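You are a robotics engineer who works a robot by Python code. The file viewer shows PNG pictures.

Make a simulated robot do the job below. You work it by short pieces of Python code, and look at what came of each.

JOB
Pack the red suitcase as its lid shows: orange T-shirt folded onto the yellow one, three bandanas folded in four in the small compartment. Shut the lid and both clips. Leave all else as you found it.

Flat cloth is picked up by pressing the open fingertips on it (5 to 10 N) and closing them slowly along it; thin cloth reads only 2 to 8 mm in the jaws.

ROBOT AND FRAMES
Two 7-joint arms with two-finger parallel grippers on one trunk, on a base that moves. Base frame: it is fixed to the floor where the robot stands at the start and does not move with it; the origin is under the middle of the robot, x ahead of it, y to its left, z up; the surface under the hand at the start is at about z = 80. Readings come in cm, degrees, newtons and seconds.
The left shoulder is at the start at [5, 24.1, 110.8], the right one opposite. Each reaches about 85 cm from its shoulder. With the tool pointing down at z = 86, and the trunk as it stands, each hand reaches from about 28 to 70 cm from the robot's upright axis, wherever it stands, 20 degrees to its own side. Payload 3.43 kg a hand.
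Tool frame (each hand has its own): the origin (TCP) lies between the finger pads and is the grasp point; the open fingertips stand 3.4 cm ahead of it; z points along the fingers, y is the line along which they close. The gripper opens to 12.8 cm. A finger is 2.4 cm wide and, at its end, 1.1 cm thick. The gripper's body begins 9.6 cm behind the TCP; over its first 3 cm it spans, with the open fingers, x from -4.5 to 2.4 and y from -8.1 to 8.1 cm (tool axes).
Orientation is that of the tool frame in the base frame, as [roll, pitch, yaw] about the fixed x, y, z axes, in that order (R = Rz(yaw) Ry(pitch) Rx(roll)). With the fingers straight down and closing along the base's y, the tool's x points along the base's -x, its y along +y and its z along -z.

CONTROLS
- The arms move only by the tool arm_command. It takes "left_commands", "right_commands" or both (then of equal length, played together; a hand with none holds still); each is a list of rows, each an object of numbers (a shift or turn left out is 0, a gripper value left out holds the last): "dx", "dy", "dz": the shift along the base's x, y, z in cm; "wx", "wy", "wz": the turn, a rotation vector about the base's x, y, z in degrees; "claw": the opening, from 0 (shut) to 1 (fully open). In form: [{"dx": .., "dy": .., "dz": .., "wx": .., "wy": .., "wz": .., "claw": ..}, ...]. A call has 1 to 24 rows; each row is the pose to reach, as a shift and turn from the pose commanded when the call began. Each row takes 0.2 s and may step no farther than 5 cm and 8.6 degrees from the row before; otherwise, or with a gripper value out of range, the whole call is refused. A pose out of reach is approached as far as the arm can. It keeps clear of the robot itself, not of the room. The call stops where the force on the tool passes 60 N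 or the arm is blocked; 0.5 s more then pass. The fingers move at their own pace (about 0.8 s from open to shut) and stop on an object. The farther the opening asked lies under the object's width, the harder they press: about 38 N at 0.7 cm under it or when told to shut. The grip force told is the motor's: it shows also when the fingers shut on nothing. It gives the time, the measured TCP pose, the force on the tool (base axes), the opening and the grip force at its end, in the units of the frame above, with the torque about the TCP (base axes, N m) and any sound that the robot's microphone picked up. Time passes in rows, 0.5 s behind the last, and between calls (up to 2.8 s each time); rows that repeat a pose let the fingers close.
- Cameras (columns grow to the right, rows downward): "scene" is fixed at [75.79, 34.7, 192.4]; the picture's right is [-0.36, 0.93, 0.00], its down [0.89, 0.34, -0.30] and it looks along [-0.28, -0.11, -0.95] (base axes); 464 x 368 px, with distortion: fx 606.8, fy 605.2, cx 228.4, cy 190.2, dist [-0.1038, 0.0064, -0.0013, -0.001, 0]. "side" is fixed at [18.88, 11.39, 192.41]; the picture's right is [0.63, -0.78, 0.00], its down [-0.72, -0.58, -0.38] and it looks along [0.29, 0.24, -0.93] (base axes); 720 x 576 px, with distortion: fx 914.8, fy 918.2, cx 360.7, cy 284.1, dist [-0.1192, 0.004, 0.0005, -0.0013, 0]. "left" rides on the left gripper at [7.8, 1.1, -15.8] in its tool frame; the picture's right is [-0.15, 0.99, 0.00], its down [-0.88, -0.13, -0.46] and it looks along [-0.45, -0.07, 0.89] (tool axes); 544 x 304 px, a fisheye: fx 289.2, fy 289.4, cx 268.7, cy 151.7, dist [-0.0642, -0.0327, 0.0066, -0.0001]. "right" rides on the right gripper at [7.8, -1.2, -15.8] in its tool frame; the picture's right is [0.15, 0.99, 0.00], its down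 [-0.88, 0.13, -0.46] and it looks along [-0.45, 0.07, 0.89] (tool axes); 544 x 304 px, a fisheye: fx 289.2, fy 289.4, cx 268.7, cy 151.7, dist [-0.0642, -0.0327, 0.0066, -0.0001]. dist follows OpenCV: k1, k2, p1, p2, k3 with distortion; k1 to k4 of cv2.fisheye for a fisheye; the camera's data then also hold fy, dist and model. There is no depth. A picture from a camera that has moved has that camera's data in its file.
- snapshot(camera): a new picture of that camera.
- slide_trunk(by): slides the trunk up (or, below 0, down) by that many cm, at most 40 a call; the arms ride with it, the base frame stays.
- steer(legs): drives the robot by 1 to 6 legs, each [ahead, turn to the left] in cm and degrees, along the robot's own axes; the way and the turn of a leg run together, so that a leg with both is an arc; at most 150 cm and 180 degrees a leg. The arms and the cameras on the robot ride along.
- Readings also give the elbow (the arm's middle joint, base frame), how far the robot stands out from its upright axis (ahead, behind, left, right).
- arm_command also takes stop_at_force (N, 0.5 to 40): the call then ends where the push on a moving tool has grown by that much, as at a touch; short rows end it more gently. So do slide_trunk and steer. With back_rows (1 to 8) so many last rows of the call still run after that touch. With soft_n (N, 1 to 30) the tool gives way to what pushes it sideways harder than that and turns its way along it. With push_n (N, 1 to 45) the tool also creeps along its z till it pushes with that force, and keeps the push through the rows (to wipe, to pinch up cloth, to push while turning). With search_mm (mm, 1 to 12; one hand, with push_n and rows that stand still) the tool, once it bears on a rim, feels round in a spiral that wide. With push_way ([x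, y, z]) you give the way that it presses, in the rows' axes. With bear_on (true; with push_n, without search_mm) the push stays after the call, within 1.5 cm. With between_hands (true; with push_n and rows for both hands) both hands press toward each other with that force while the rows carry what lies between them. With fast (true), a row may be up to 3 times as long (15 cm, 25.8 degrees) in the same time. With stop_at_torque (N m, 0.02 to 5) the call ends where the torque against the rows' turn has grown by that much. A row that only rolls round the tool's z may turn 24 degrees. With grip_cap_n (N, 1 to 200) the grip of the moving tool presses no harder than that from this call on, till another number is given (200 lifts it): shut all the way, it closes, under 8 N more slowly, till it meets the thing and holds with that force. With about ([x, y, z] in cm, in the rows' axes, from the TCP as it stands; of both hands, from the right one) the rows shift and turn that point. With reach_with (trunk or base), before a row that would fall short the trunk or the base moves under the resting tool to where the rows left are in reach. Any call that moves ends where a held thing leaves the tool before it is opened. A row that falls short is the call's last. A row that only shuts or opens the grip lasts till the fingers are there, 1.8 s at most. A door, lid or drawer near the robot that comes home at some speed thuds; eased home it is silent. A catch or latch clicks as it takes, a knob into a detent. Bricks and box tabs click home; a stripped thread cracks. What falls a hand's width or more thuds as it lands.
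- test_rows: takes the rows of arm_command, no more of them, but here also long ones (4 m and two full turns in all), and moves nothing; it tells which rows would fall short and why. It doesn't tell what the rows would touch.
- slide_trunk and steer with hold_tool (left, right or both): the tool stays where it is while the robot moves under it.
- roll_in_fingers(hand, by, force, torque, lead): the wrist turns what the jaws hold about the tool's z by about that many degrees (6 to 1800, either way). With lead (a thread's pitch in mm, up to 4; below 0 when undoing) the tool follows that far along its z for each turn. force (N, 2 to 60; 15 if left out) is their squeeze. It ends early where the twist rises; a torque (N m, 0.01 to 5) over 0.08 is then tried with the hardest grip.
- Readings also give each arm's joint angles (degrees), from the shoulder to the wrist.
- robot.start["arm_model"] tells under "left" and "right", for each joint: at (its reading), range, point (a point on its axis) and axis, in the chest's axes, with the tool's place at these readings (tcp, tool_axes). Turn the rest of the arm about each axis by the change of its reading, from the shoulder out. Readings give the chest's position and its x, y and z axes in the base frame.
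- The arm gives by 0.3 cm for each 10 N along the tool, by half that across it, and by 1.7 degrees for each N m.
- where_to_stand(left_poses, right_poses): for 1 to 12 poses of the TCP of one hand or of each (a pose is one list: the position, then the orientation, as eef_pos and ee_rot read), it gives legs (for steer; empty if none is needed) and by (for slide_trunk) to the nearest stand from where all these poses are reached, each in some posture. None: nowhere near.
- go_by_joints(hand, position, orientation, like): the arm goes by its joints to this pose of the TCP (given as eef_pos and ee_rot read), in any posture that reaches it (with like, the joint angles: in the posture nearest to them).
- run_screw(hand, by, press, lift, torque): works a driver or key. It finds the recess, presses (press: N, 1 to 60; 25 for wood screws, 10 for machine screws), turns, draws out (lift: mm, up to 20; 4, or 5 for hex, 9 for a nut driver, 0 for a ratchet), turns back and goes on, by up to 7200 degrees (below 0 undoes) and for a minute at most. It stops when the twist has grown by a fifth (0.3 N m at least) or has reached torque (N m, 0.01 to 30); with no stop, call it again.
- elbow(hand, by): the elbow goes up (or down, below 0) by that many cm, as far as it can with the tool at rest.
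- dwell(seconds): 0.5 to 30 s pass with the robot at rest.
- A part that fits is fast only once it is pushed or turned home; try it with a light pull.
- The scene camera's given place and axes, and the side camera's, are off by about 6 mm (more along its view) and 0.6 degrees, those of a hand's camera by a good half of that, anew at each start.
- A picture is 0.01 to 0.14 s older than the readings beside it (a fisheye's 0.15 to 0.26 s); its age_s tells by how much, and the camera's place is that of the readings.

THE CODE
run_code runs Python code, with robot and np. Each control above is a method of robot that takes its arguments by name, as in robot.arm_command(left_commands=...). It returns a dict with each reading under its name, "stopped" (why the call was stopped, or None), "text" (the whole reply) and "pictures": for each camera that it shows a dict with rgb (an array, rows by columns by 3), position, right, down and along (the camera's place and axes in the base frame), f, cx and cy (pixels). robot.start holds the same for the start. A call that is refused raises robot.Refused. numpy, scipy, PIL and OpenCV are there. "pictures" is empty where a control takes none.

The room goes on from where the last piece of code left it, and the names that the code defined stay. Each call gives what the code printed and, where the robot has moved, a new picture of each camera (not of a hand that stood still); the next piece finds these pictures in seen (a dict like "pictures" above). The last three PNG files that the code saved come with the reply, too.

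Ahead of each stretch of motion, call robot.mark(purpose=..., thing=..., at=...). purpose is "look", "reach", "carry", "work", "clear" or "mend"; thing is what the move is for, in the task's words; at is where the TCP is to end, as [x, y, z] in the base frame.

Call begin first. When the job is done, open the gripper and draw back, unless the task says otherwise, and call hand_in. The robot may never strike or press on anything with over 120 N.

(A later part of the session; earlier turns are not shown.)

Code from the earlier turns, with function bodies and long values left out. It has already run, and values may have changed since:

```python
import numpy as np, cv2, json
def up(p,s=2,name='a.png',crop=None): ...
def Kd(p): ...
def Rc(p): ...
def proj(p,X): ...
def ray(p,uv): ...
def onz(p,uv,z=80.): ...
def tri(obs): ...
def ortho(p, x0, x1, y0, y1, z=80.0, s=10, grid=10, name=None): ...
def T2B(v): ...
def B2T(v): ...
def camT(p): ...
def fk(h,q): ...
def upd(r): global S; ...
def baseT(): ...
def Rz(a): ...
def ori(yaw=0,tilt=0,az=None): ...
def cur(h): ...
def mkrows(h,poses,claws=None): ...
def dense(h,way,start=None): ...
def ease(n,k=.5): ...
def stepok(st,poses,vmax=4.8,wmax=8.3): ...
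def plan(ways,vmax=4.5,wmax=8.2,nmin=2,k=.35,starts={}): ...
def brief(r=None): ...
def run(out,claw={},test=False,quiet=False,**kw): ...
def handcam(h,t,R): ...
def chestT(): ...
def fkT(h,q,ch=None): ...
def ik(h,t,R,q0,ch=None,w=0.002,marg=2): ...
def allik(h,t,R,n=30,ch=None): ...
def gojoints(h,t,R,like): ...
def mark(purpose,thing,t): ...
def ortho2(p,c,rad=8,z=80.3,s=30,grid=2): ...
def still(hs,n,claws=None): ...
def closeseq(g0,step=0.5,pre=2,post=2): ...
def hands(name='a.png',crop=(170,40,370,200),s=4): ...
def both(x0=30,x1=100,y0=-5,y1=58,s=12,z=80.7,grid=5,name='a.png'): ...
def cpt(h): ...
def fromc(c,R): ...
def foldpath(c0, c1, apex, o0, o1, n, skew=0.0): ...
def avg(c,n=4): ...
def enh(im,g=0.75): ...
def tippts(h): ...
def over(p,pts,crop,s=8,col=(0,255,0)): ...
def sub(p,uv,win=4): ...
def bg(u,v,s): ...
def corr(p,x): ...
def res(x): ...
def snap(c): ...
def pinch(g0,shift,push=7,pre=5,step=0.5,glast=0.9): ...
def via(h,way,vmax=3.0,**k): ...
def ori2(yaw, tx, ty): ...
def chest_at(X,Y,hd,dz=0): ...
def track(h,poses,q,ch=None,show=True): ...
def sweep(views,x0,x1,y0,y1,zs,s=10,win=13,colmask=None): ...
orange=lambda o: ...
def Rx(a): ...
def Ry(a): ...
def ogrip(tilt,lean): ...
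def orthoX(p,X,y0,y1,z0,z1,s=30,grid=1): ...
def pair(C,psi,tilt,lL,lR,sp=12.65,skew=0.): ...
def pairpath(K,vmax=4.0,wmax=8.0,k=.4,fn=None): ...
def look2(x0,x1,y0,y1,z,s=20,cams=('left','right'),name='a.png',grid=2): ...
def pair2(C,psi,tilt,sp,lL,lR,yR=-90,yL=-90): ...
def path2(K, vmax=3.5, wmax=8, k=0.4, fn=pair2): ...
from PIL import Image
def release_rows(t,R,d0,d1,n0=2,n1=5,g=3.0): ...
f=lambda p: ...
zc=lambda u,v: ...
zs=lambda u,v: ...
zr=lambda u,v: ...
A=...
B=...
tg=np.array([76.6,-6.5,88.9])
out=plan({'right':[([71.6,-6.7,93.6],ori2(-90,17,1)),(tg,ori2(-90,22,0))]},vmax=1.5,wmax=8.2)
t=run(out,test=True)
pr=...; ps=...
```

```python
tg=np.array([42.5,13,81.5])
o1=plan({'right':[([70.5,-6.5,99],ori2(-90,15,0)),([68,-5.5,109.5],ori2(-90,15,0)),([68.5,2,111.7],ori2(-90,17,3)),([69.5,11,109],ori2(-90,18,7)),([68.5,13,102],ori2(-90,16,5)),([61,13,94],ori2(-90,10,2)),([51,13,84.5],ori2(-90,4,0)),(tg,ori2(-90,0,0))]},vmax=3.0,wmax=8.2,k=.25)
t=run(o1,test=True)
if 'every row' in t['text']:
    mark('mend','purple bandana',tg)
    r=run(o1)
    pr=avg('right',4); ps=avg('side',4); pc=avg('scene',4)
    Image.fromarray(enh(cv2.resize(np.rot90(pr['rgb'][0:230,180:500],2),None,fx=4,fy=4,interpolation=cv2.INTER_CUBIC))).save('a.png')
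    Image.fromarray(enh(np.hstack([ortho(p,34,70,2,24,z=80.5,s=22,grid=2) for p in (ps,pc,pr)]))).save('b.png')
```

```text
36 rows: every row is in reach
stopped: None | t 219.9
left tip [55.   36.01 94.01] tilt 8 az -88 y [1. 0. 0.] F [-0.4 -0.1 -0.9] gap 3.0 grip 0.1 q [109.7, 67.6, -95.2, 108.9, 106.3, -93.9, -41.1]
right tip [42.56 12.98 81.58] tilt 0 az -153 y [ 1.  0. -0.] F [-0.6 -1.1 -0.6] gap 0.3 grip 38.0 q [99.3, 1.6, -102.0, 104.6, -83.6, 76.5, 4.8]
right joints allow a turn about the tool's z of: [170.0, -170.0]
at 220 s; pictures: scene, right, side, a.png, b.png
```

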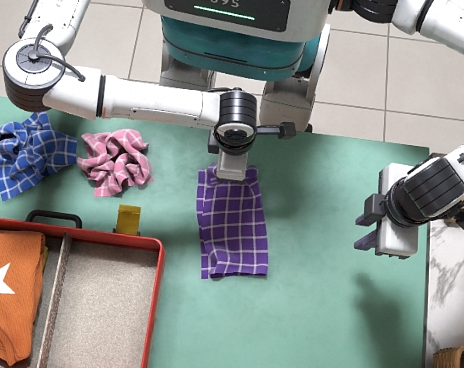

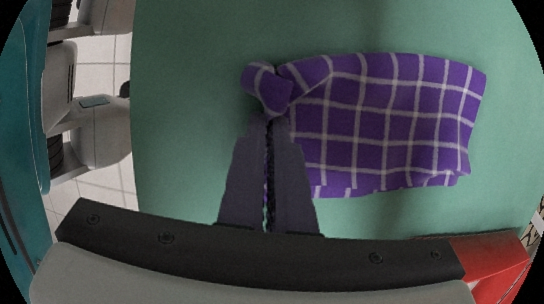

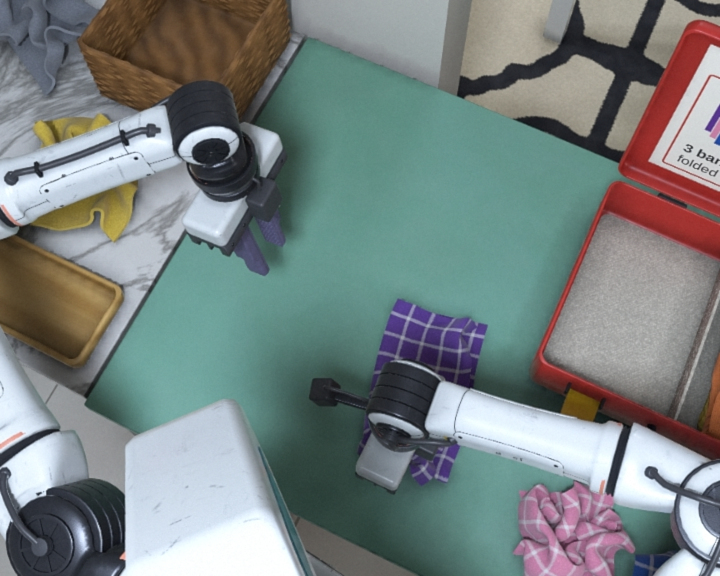

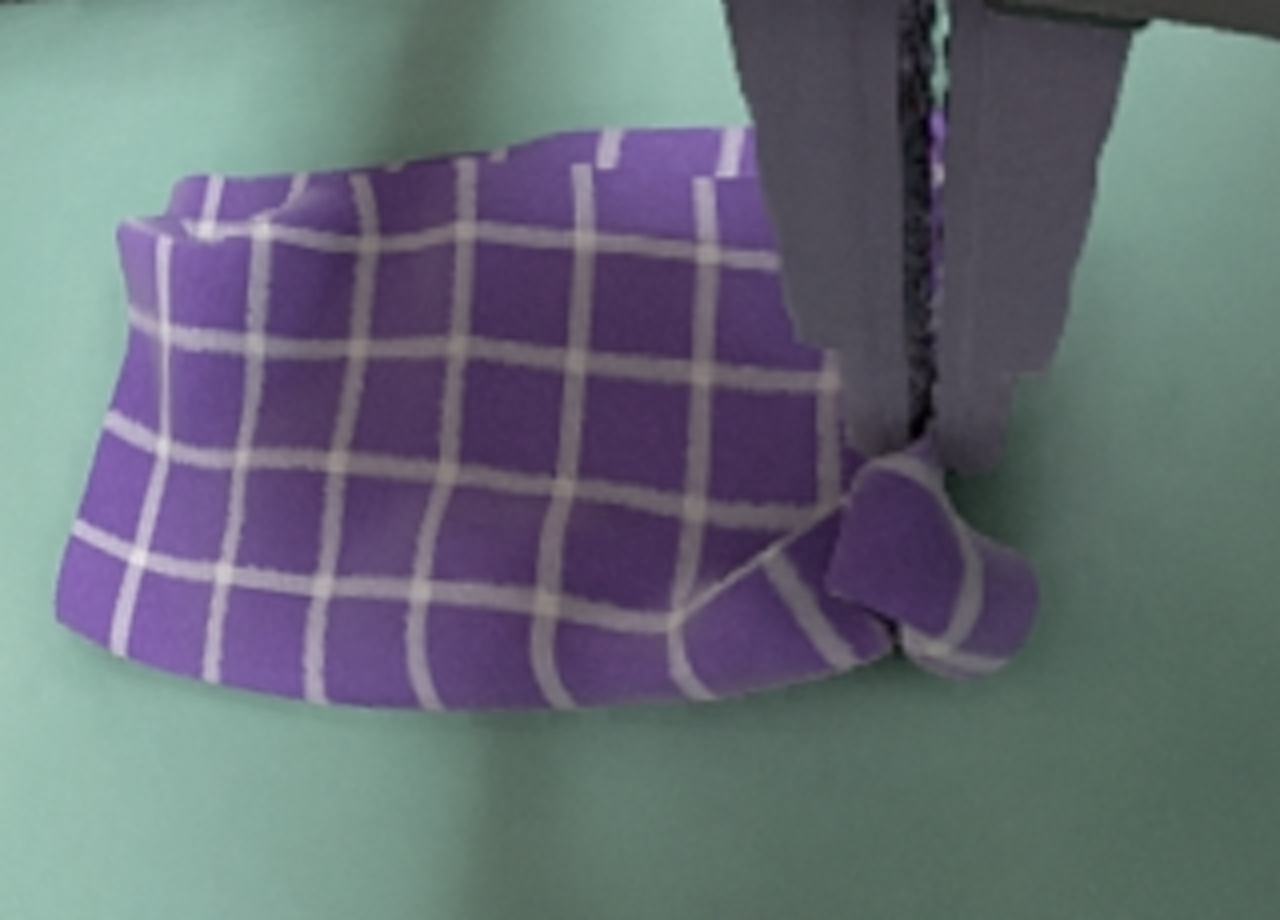

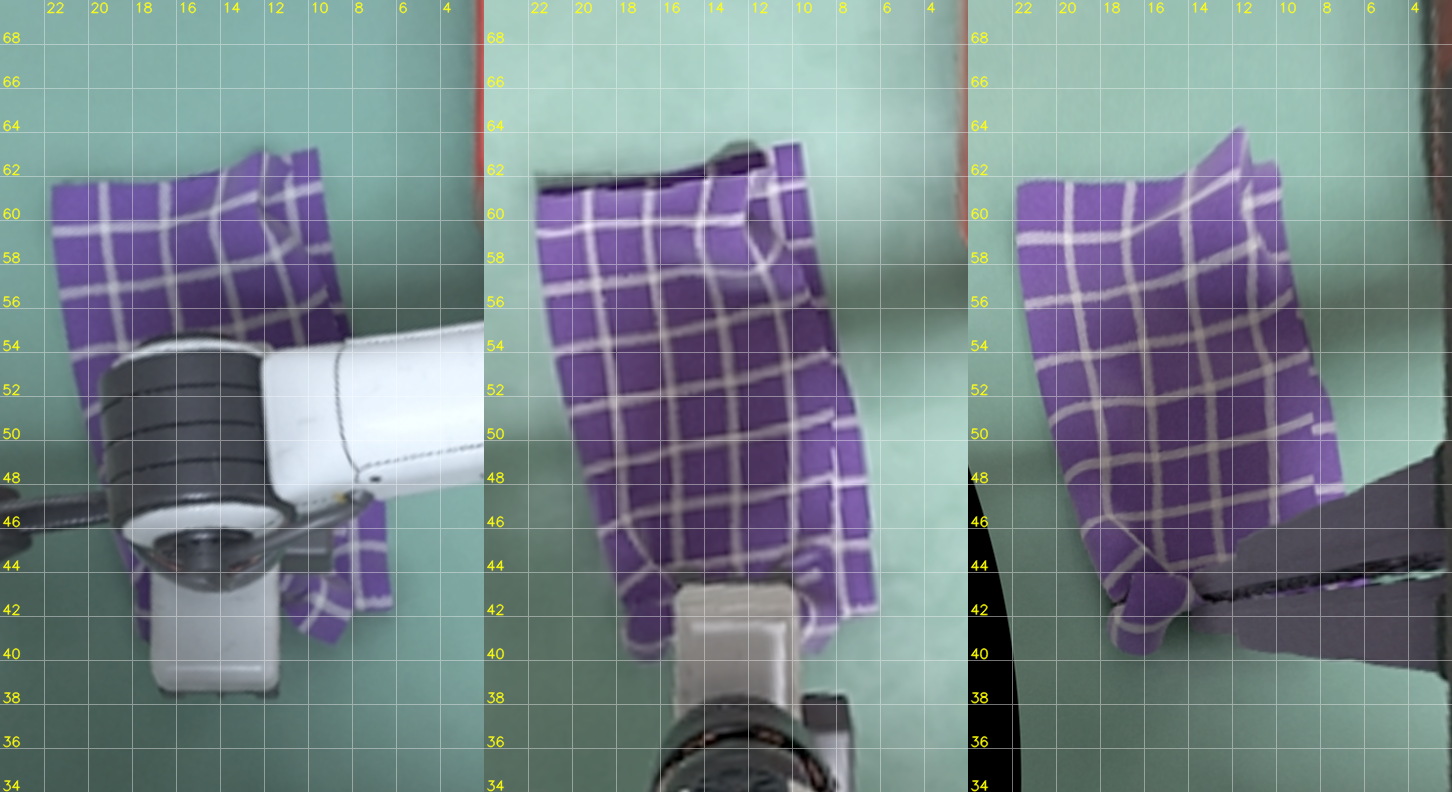

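```python
t0,R0r=cur('right'); Rg=ori(-86,0)
b0=np.array([t0[0],t0[1],80.32]); d=np.array([-0.99,-0.1,0])
way=[(t0+[0,0,-.6],R0r),(b0+[0,0,.15],Rg),(b0,Rg)]; cl=[0,0,0]
gs=[1.2,1.9,2.6,3.3,4.0,4.7,5.3,5.3,5.3]
sh=[0.0,0.3,0.65,1.0,1.35,1.7,2.05,2.4,2.45]
for g,s_ in zip(gs,sh): way.append((b0+d*s_,Rg)); cl.append(g/12.8)
o2=plan({'right':[(way[-1][0]+[0,0,2.5],Rg),(np.array([47,14,86.5]),ori(-82,0))]},starts={'right':way[-1]},vmax=2.5)
out={'right':way+o2['right']}; cl+=[5.3/12.8]*len(o2['right'])
mark('clear','purple bandana',[47,14,86.5])
r=run(out,claw={'right':cl})
pr=avg('right',4); ps=avg('side',4); pc=avg('scene',4)
Image.fromarray(enh(cv2.resize(np.rot90(pr['rgb'][0:230,130:460],2),None,fx=4,fy=4,interpolation=cv2.INTER_CUBIC))).save('a.png')
Image.fromarray(enh(np.hstack([ortho(p,32,68,2,24,z=80.5,s=22,grid=2) for p in (ps,pc,pr)]))).save('b.png')
```

```text
stopped: None | t 224.1
left tip [54.99 36.01 94.02] tilt 8 az -88 y [1.   0.   0.01] F [-0.3  0.4 -0.6] gap 3.0 grip 0.0 q [109.7, 67.6, -95.3, 109.0, 106.2, -93.9, -41.1]
right tip [46.98 13.96 86.44] tilt 0 az 80 y [0.99 0.14 0.  ] F [-0.4 -2.4 -0.4] gap 5.33 grip 0.1 q [102.2, 0.9, -97.3, 94.8, -78.3, 81.7, -12.1]
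right joints allow a turn about the tool's z of: [200.0, -160.0]
at 224 s; pictures: scene, right, side, a.png, b.png
```

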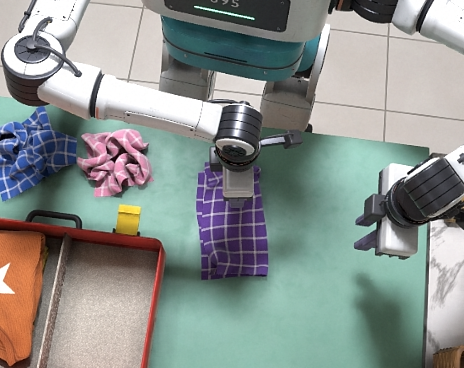

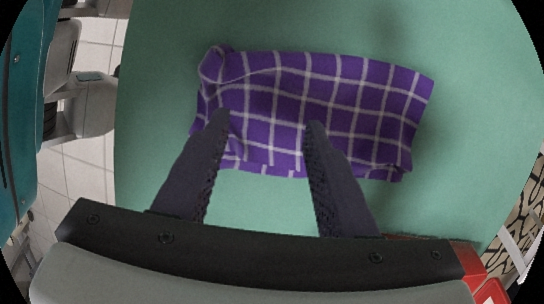

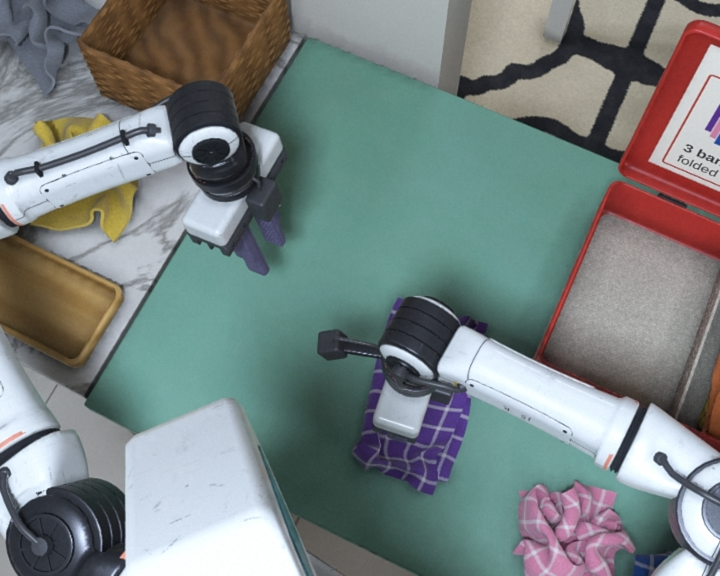

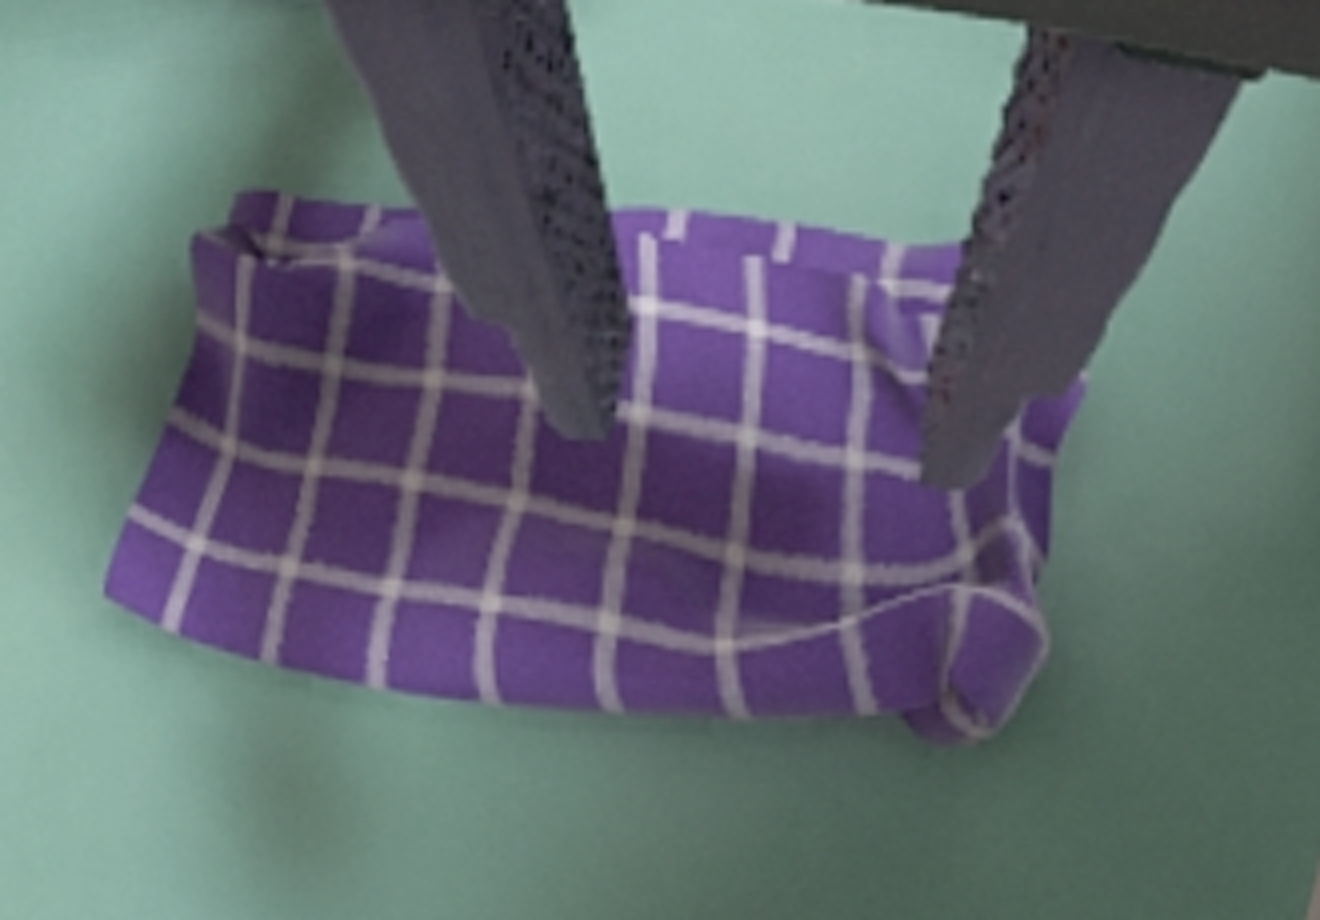

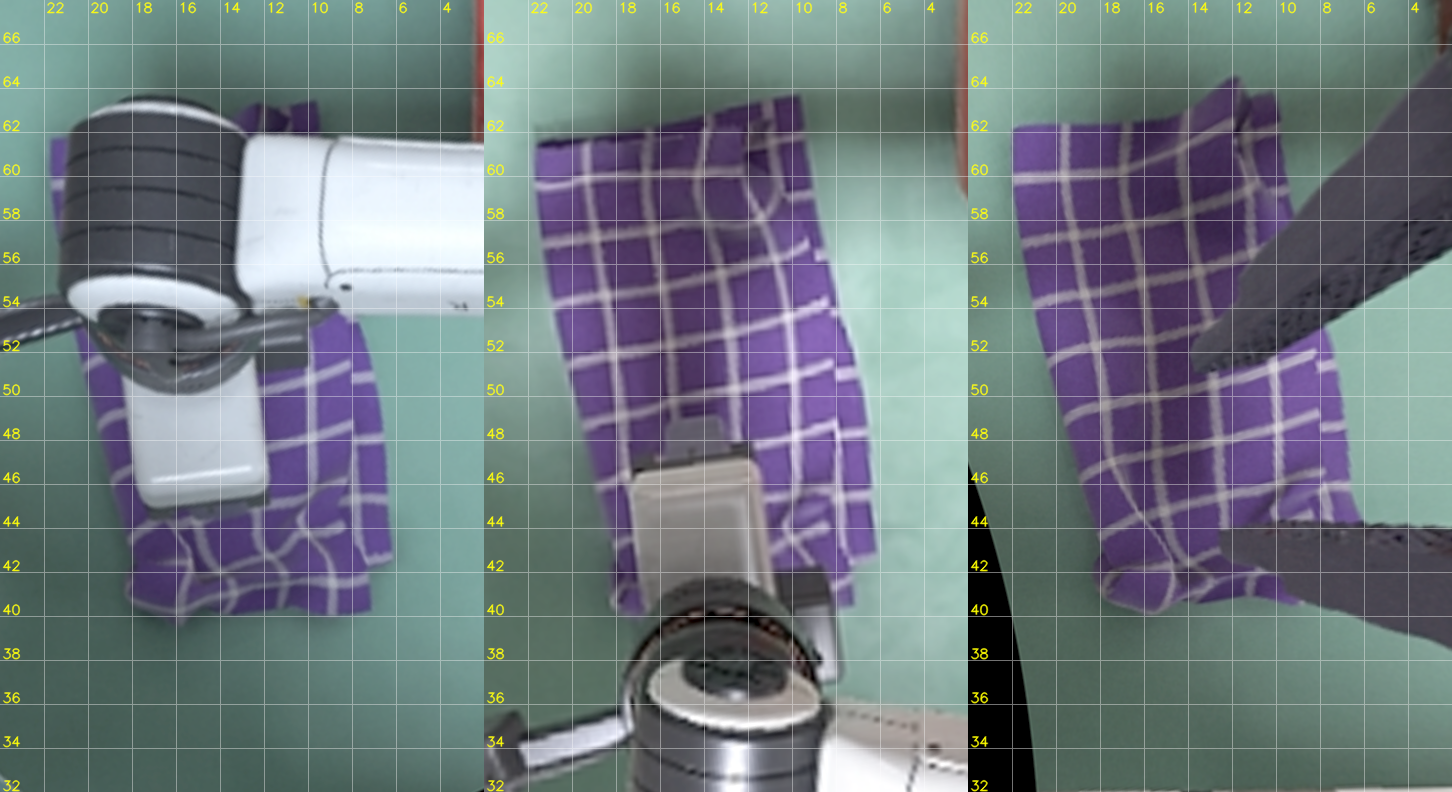

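```python
pr=avg('right',8); ps=avg('side',8); pc=avg('scene',8)
def gam(im,g=.6): 
    im=im.astype(float); im=im/np.percentile(im,99.7); return (np.clip(im,0,1)**g*255).astype(np.uint8)
Image.fromarray(gam(cv2.resize(ps['rgb'][405:505,340:470],None,fx=10,fy=10,interpolation=cv2.INTER_CUBIC),.9)).save('a.png')
Image.fromarray(gam(cv2.resize(np.rot90(pr['rgb'][35:185,180:290],2),None,fx=7,fy=7,interpolation=cv2.INTER_CUBIC),.8)).save('b.png')
Image.fromarray(gam(cv2.resize(np.rot90(pc['rgb'][155:290,185:280],2),None,fx=8,fy=8,interpolation=cv2.INTER_CUBIC),.9)).save('c.png')
```

```text
at 224 s; pictures: a.png, b.png, c.png
```

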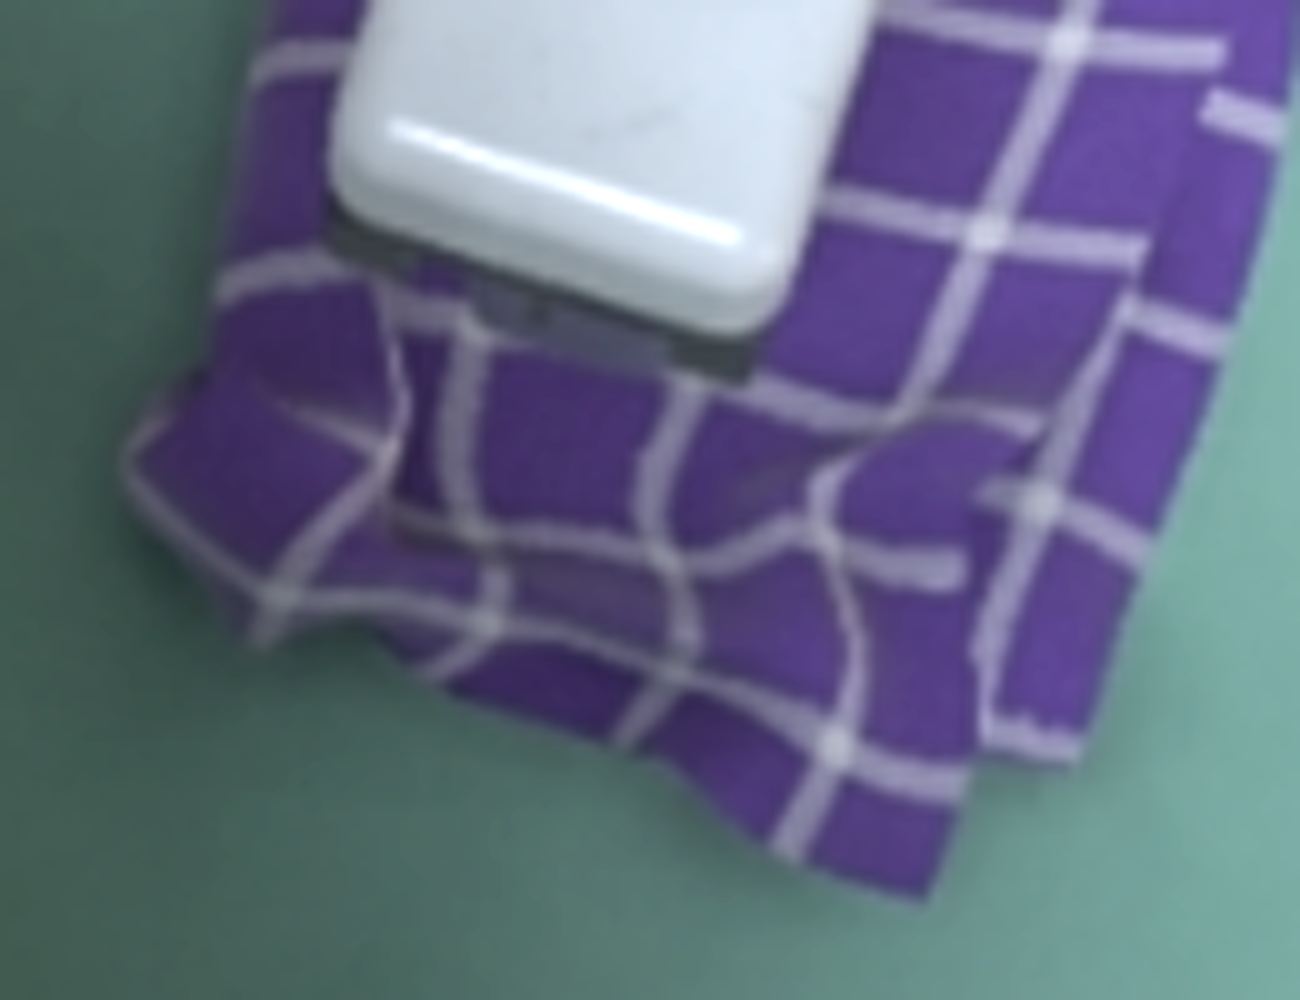

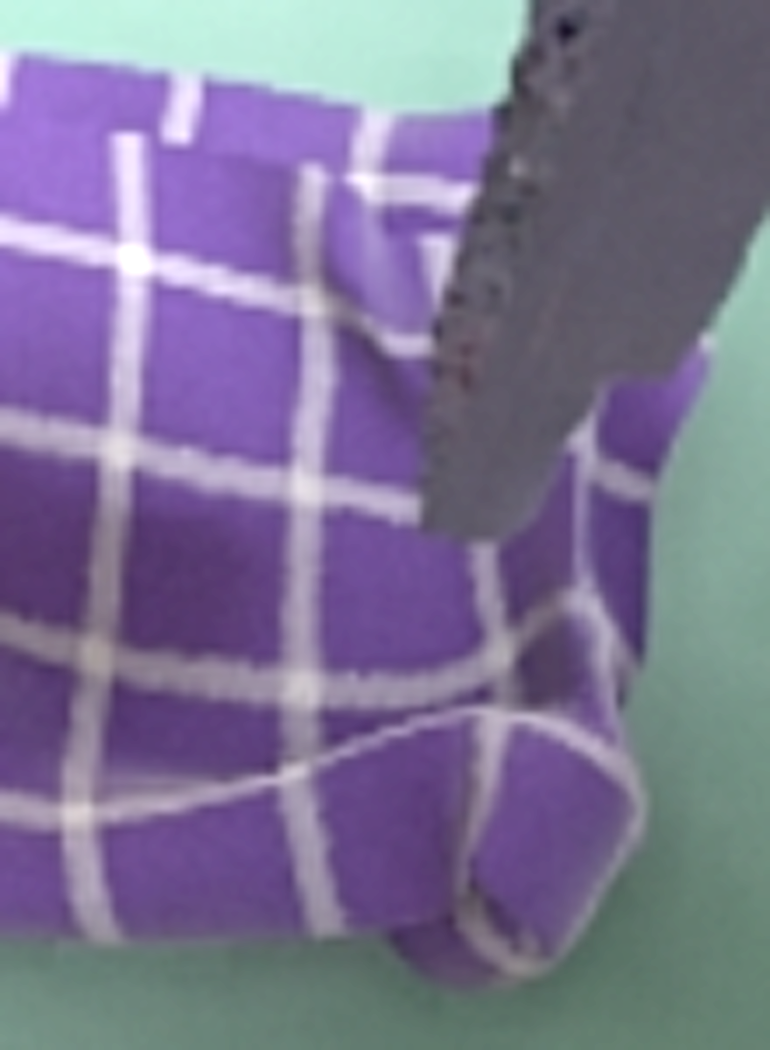

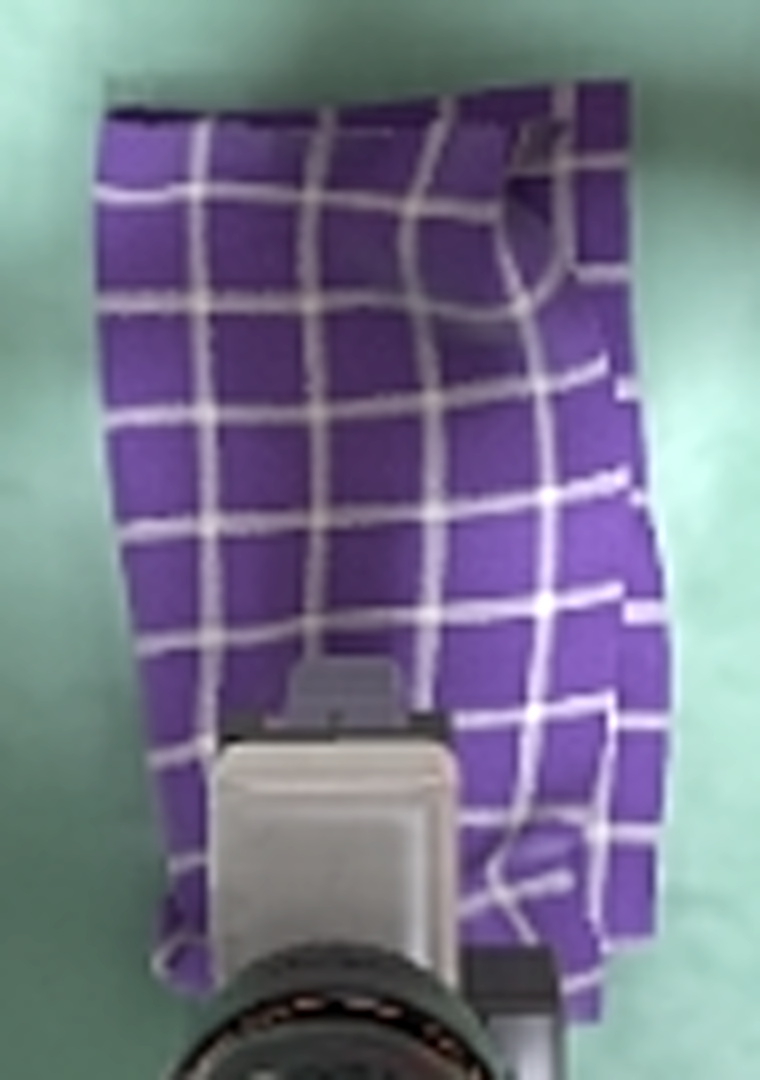

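```python
tg=np.array([50.4,13.4,80.75]); Rg=ori(-80,0)
mark('reach','purple bandana',tg)
out=plan({'right':[(tg+[-.2,0,2.5],Rg),(tg,Rg)]},vmax=2.0)
r=run(out,claw={'right':6.3/12.8},quiet=True)
mark('work','purple bandana',tg+[0,0,-.5])
r=pinch({'right':6.3},{},push=7,pre=4,step=0.5)
pr=avg('right',4); ps=avg('side',4); pc=avg('scene',4)
Image.fromarray(gam(cv2.resize(np.rot90(pr['rgb'][0:230,110:430],2),None,fx=4,fy=4,interpolation=cv2.INTER_CUBIC),.8)).save('a.png')
Image.fromarray(enh(np.hstack([ortho(p,36,66,2,24,z=80.5,s=22,grid=2) for p in (ps,pc,pr)]))).save('b.png')
```

```text
stopped: None | t 234.4
left tip [54.97 35.99 94.03] tilt 8 az -88 y [1.   0.   0.01] F [-0.4  0.2 -0.6] gap 3.0 grip 0.0 q [109.6, 67.6, -95.3, 109.0, 106.2, -93.9, -41.1]
right tip [50.52 13.47 80.21] tilt 0 az -8 y [0.98 0.17 0.01] F [ 1.2 -2.5  7. ] gap 0.29 grip 11.7 q [95.6, -0.6, -102.7, 87.3, -84.0, 77.6, -19.6]
right joints allow a turn about the tool's z of: [190.0, -150.0]
at 234 s; pictures: scene, right, side, a.png, b.png
```

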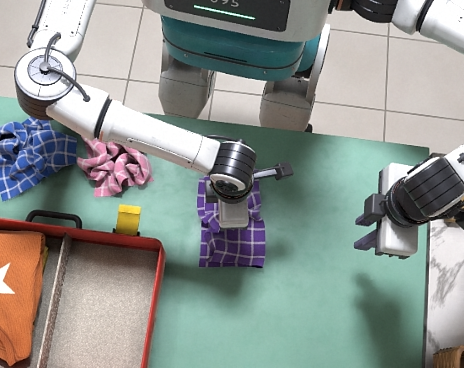

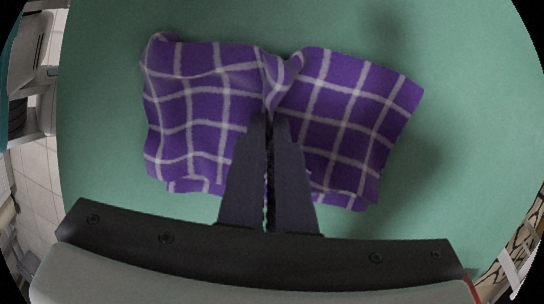

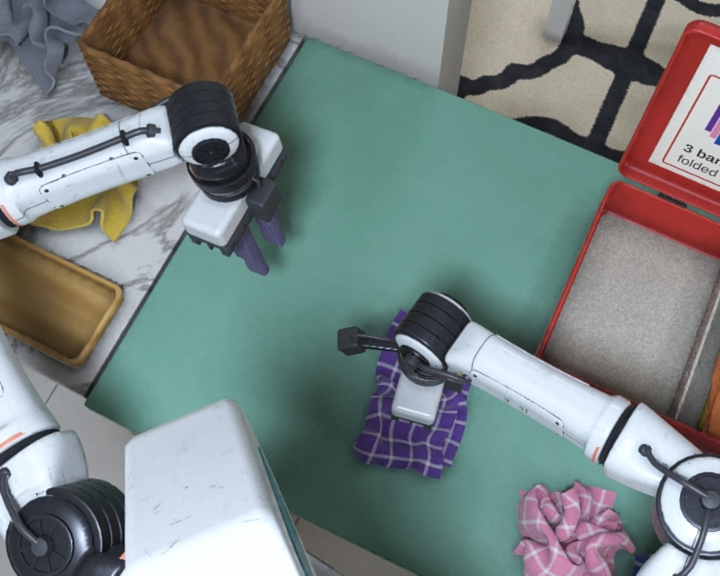

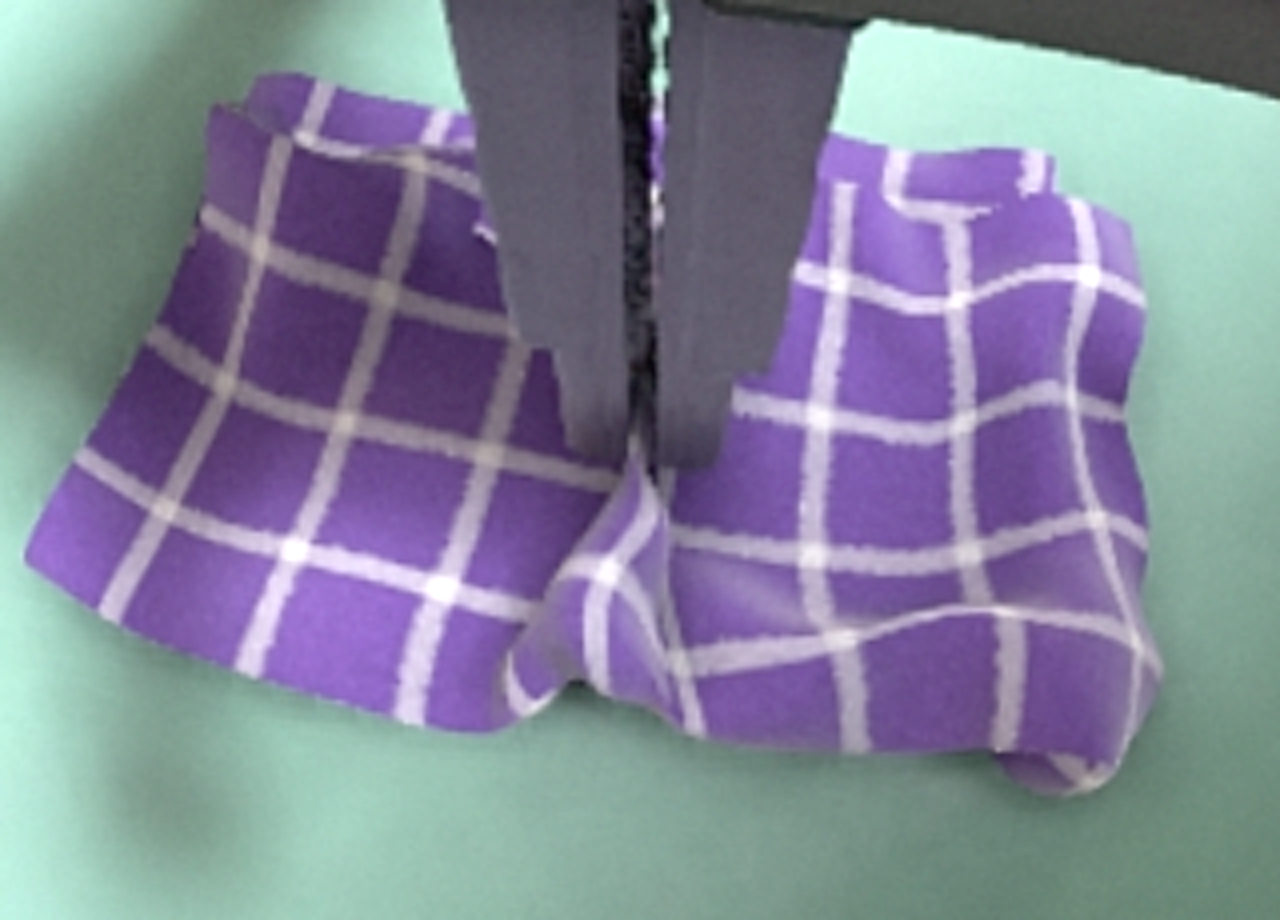

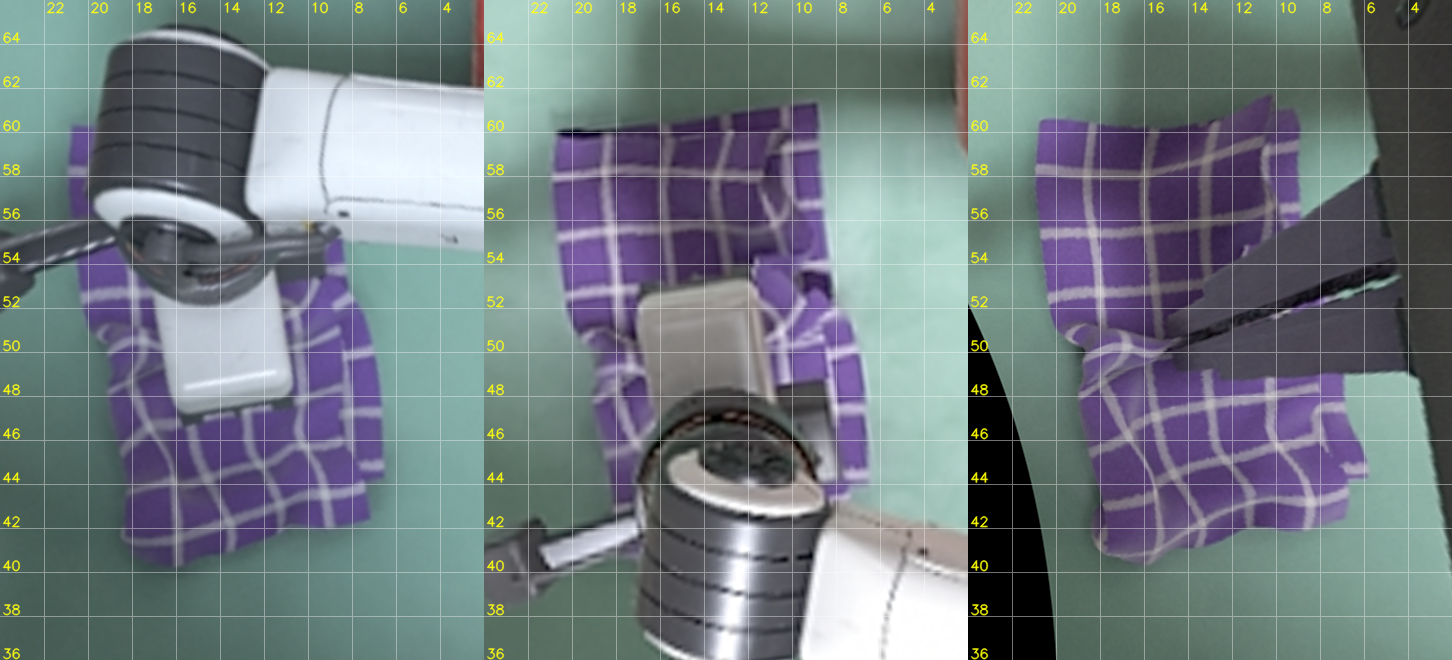

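```python
t0,R0r=cur('right')
tg=np.array([54,10.5,99.5])
out=plan({'right':[(t0+[0,0,5],R0r),(t0+[.3,-.2,12],ori2(-83,4,0)),(tg,ori2(-90,15,3))]},vmax=2.5,wmax=8.2)
t=run(out,test=True)
if 'every row' in t['text']:
    mark('carry','purple bandana',tg)
    r=run(out)
    pr=avg('right',4); ps=avg('side',4); pc=avg('scene',4); pl=avg('left',3)
    Image.fromarray(gam(cv2.resize(np.rot90(pr['rgb'][0:200,160:380],2),None,fx=5,fy=5,interpolation=cv2.INTER_CUBIC),.8)).save('a.png')
    u=proj(ps,np.array([tg-[0,0,5]]))[0].astype(int); up(ps,5,'b.png',(u[0]-90,u[1]-90,u[0]+90,u[1]+90)); os_=u-90
    u=proj(pc,np.array([tg-[0,0,5]]))[0].astype(int); up(pc,7,'c.png',(u[0]-65,u[1]-65,u[0]+65,u[1]+65)); oc_=u-65
```

```text
10 rows: every row is in reach
stopped: None | t 236.9
left tip [55.   36.01 94.01] tilt 8 az -88 y [1. 0. 0.] F [ 0.  -0.3 -0.5] gap 3.0 grip 0.1 q [109.6, 67.6, -95.3, 108.9, 106.2, -93.9, -41.1]
right tip [53.94 10.46 99.28] tilt 15 az 11 y [ 0.97 -0.01  0.26] F [-1.4  0.  -0.8] gap 0.29 grip 12.0 q [114.4, 9.4, -89.8, 95.8, -79.9, 86.4, -8.9]
right joints allow a turn about the tool's z of: [230.0, -160.0]
at 238 s; pictures: scene, right, side, a.png, b.png, c.png
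```

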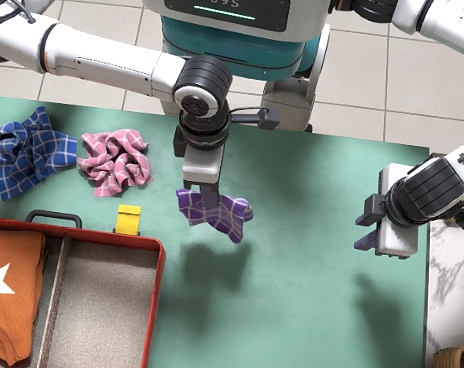

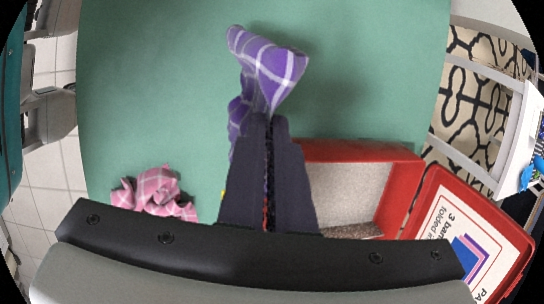

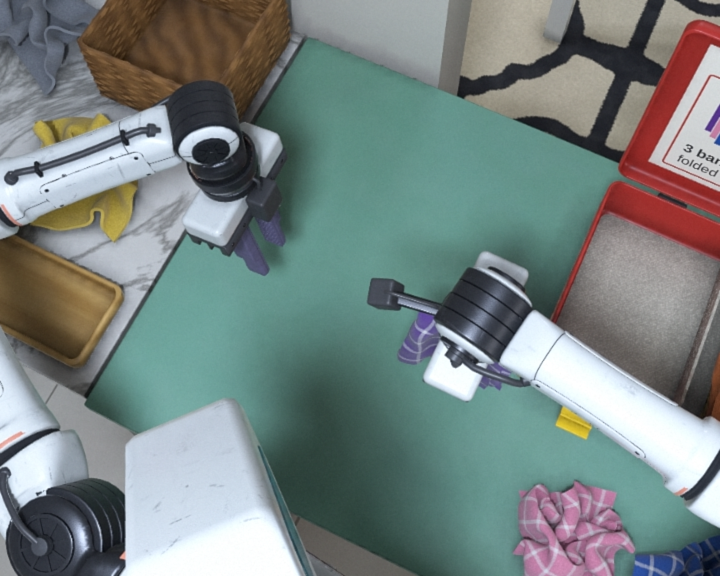

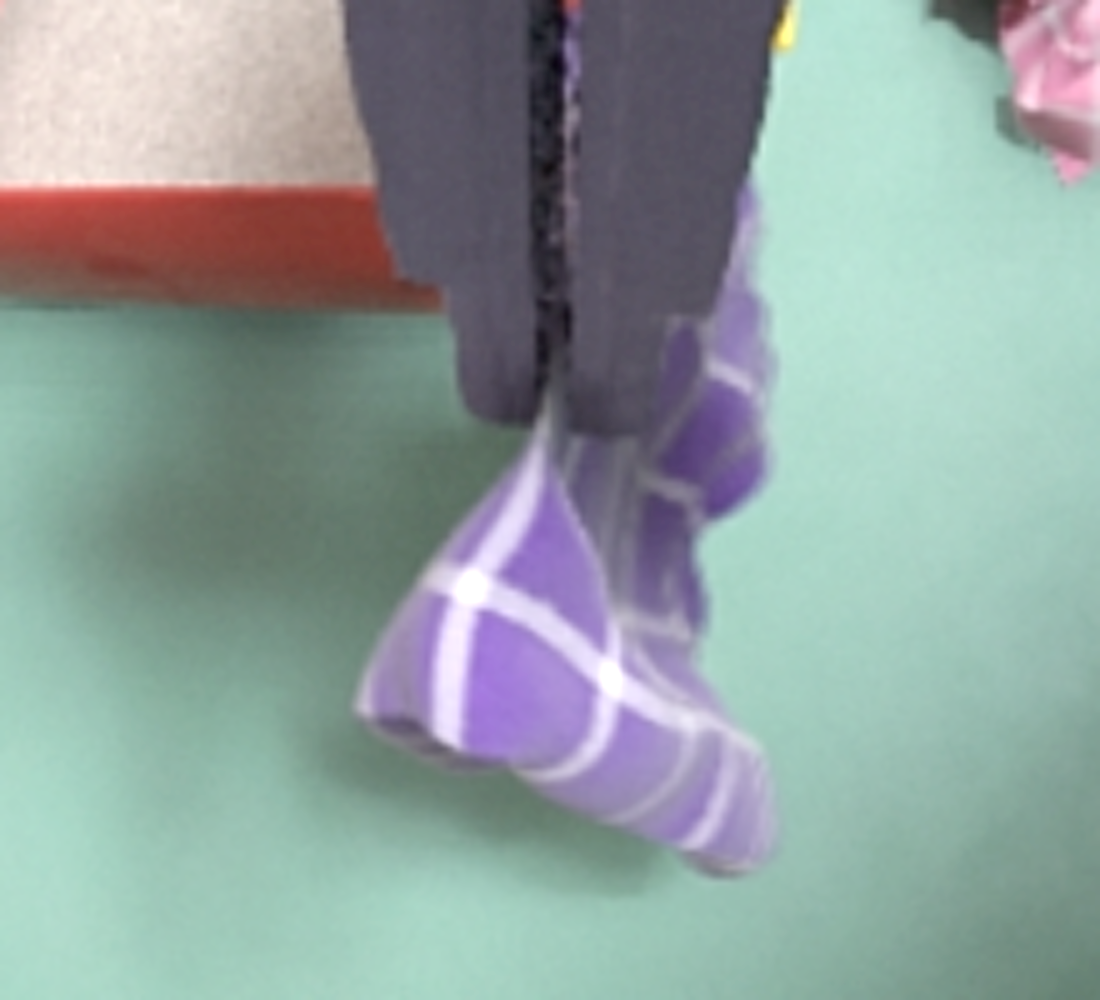

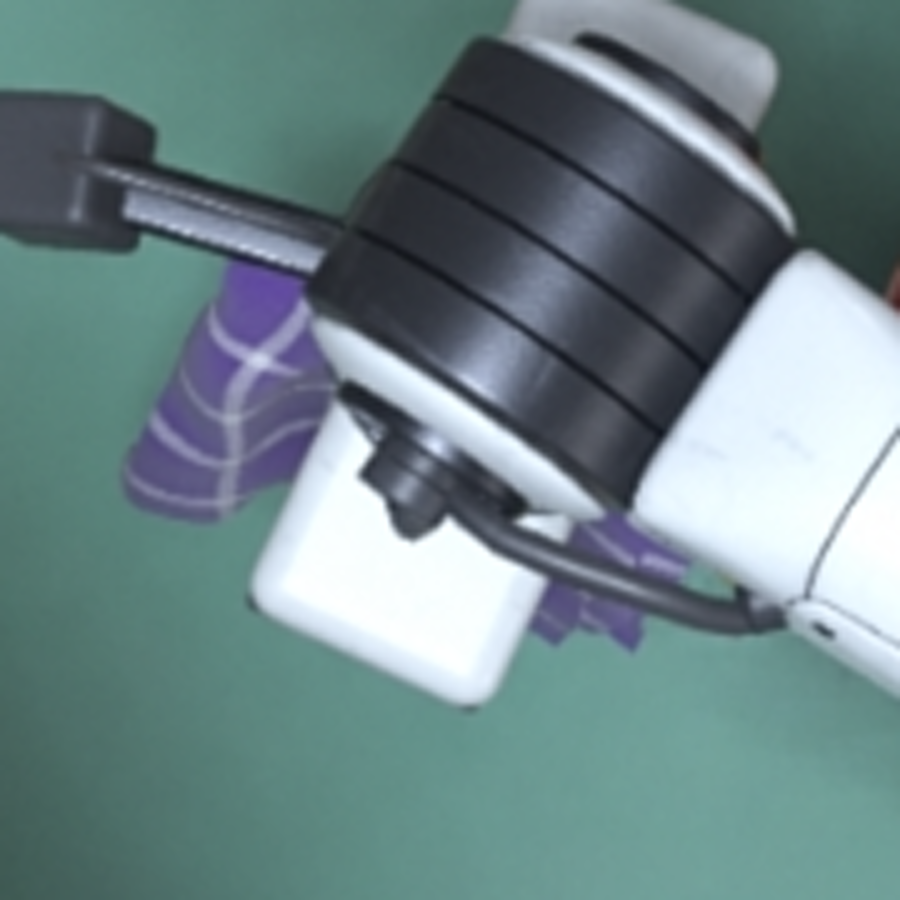

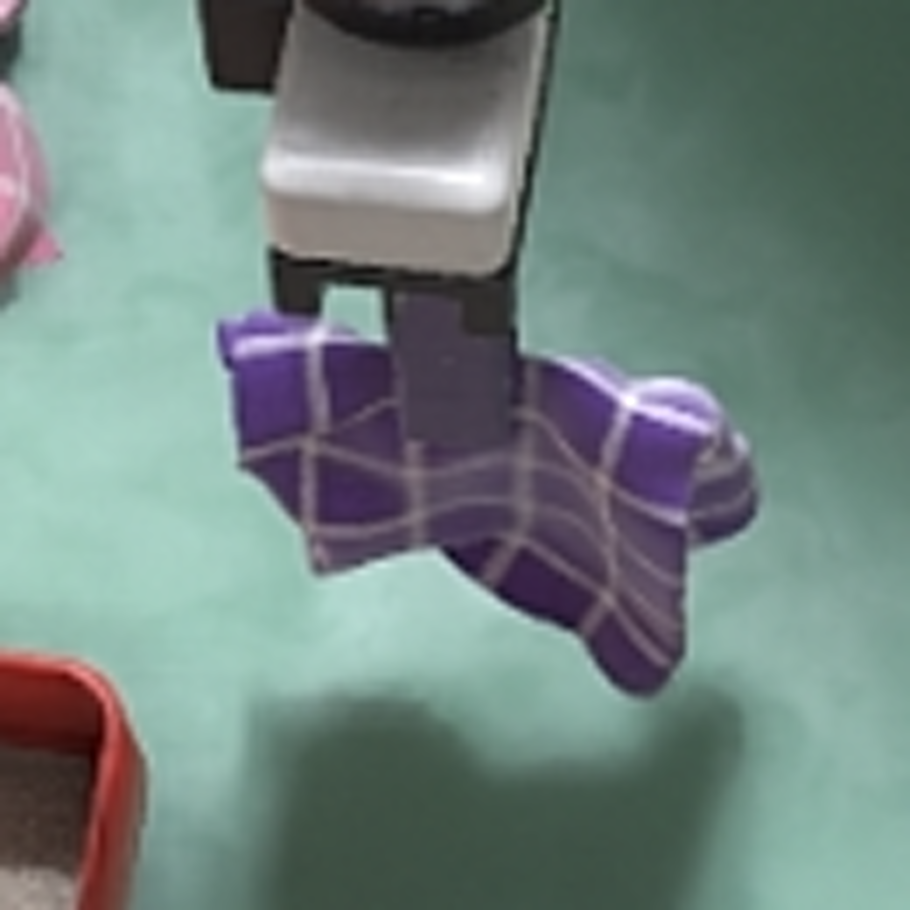

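```python
tg=np.array([78,-6.3,93.3])
out=plan({'right':[([61,3,101.3],ori2(-90,21,1)),([71,-5.3,100],ori2(-90,31,0)),([76.5,-6.3,96.5],ori2(-90,37,0)),(tg,ori2(-90,40,0))]},vmax=2.8,wmax=8.2)
t=run(out,test=True)
if 'every row' in t['text']:
    mark('carry','purple bandana',tg)
    r=run(out)
    pr=avg('right',4); ps=avg('side',4); pc=avg('scene',4)
    Image.fromarray(gam(cv2.resize(np.rot90(pr['rgb'][0:220,130:390],2),None,fx=4.5,fy=4.5,interpolation=cv2.INTER_CUBIC),.8)).save('a.png')
    up(ps,6,'b.png',(570,170,720,330)); up(pc,8,'c.png',(40,270,170,368))
```

```text
15 rows: every row is in reach
stopped: None | t 241.2
left tip [54.99 36.   94.02] tilt 8 az -88 y [1.   0.   0.01] F [ 0.1 -0.   0.4] gap 3.0 grip 0.0 q [109.7, 67.6, -95.3, 108.9, 106.2, -93.9, -41.1]
right tip [77.97 -6.23 93.2 ] tilt 40 az -0 y [0.76 0.   0.64] F [-0.4  0.2  0.3] gap 0.29 grip 11.7 q [101.1, 24.0, -101.3, 81.8, -113.2, 61.4, -29.6]
right joints allow a turn about the tool's z of: [230.0, -140.0]
at 242 s; pictures: scene, right, side, a.png, b.png, c.png
```

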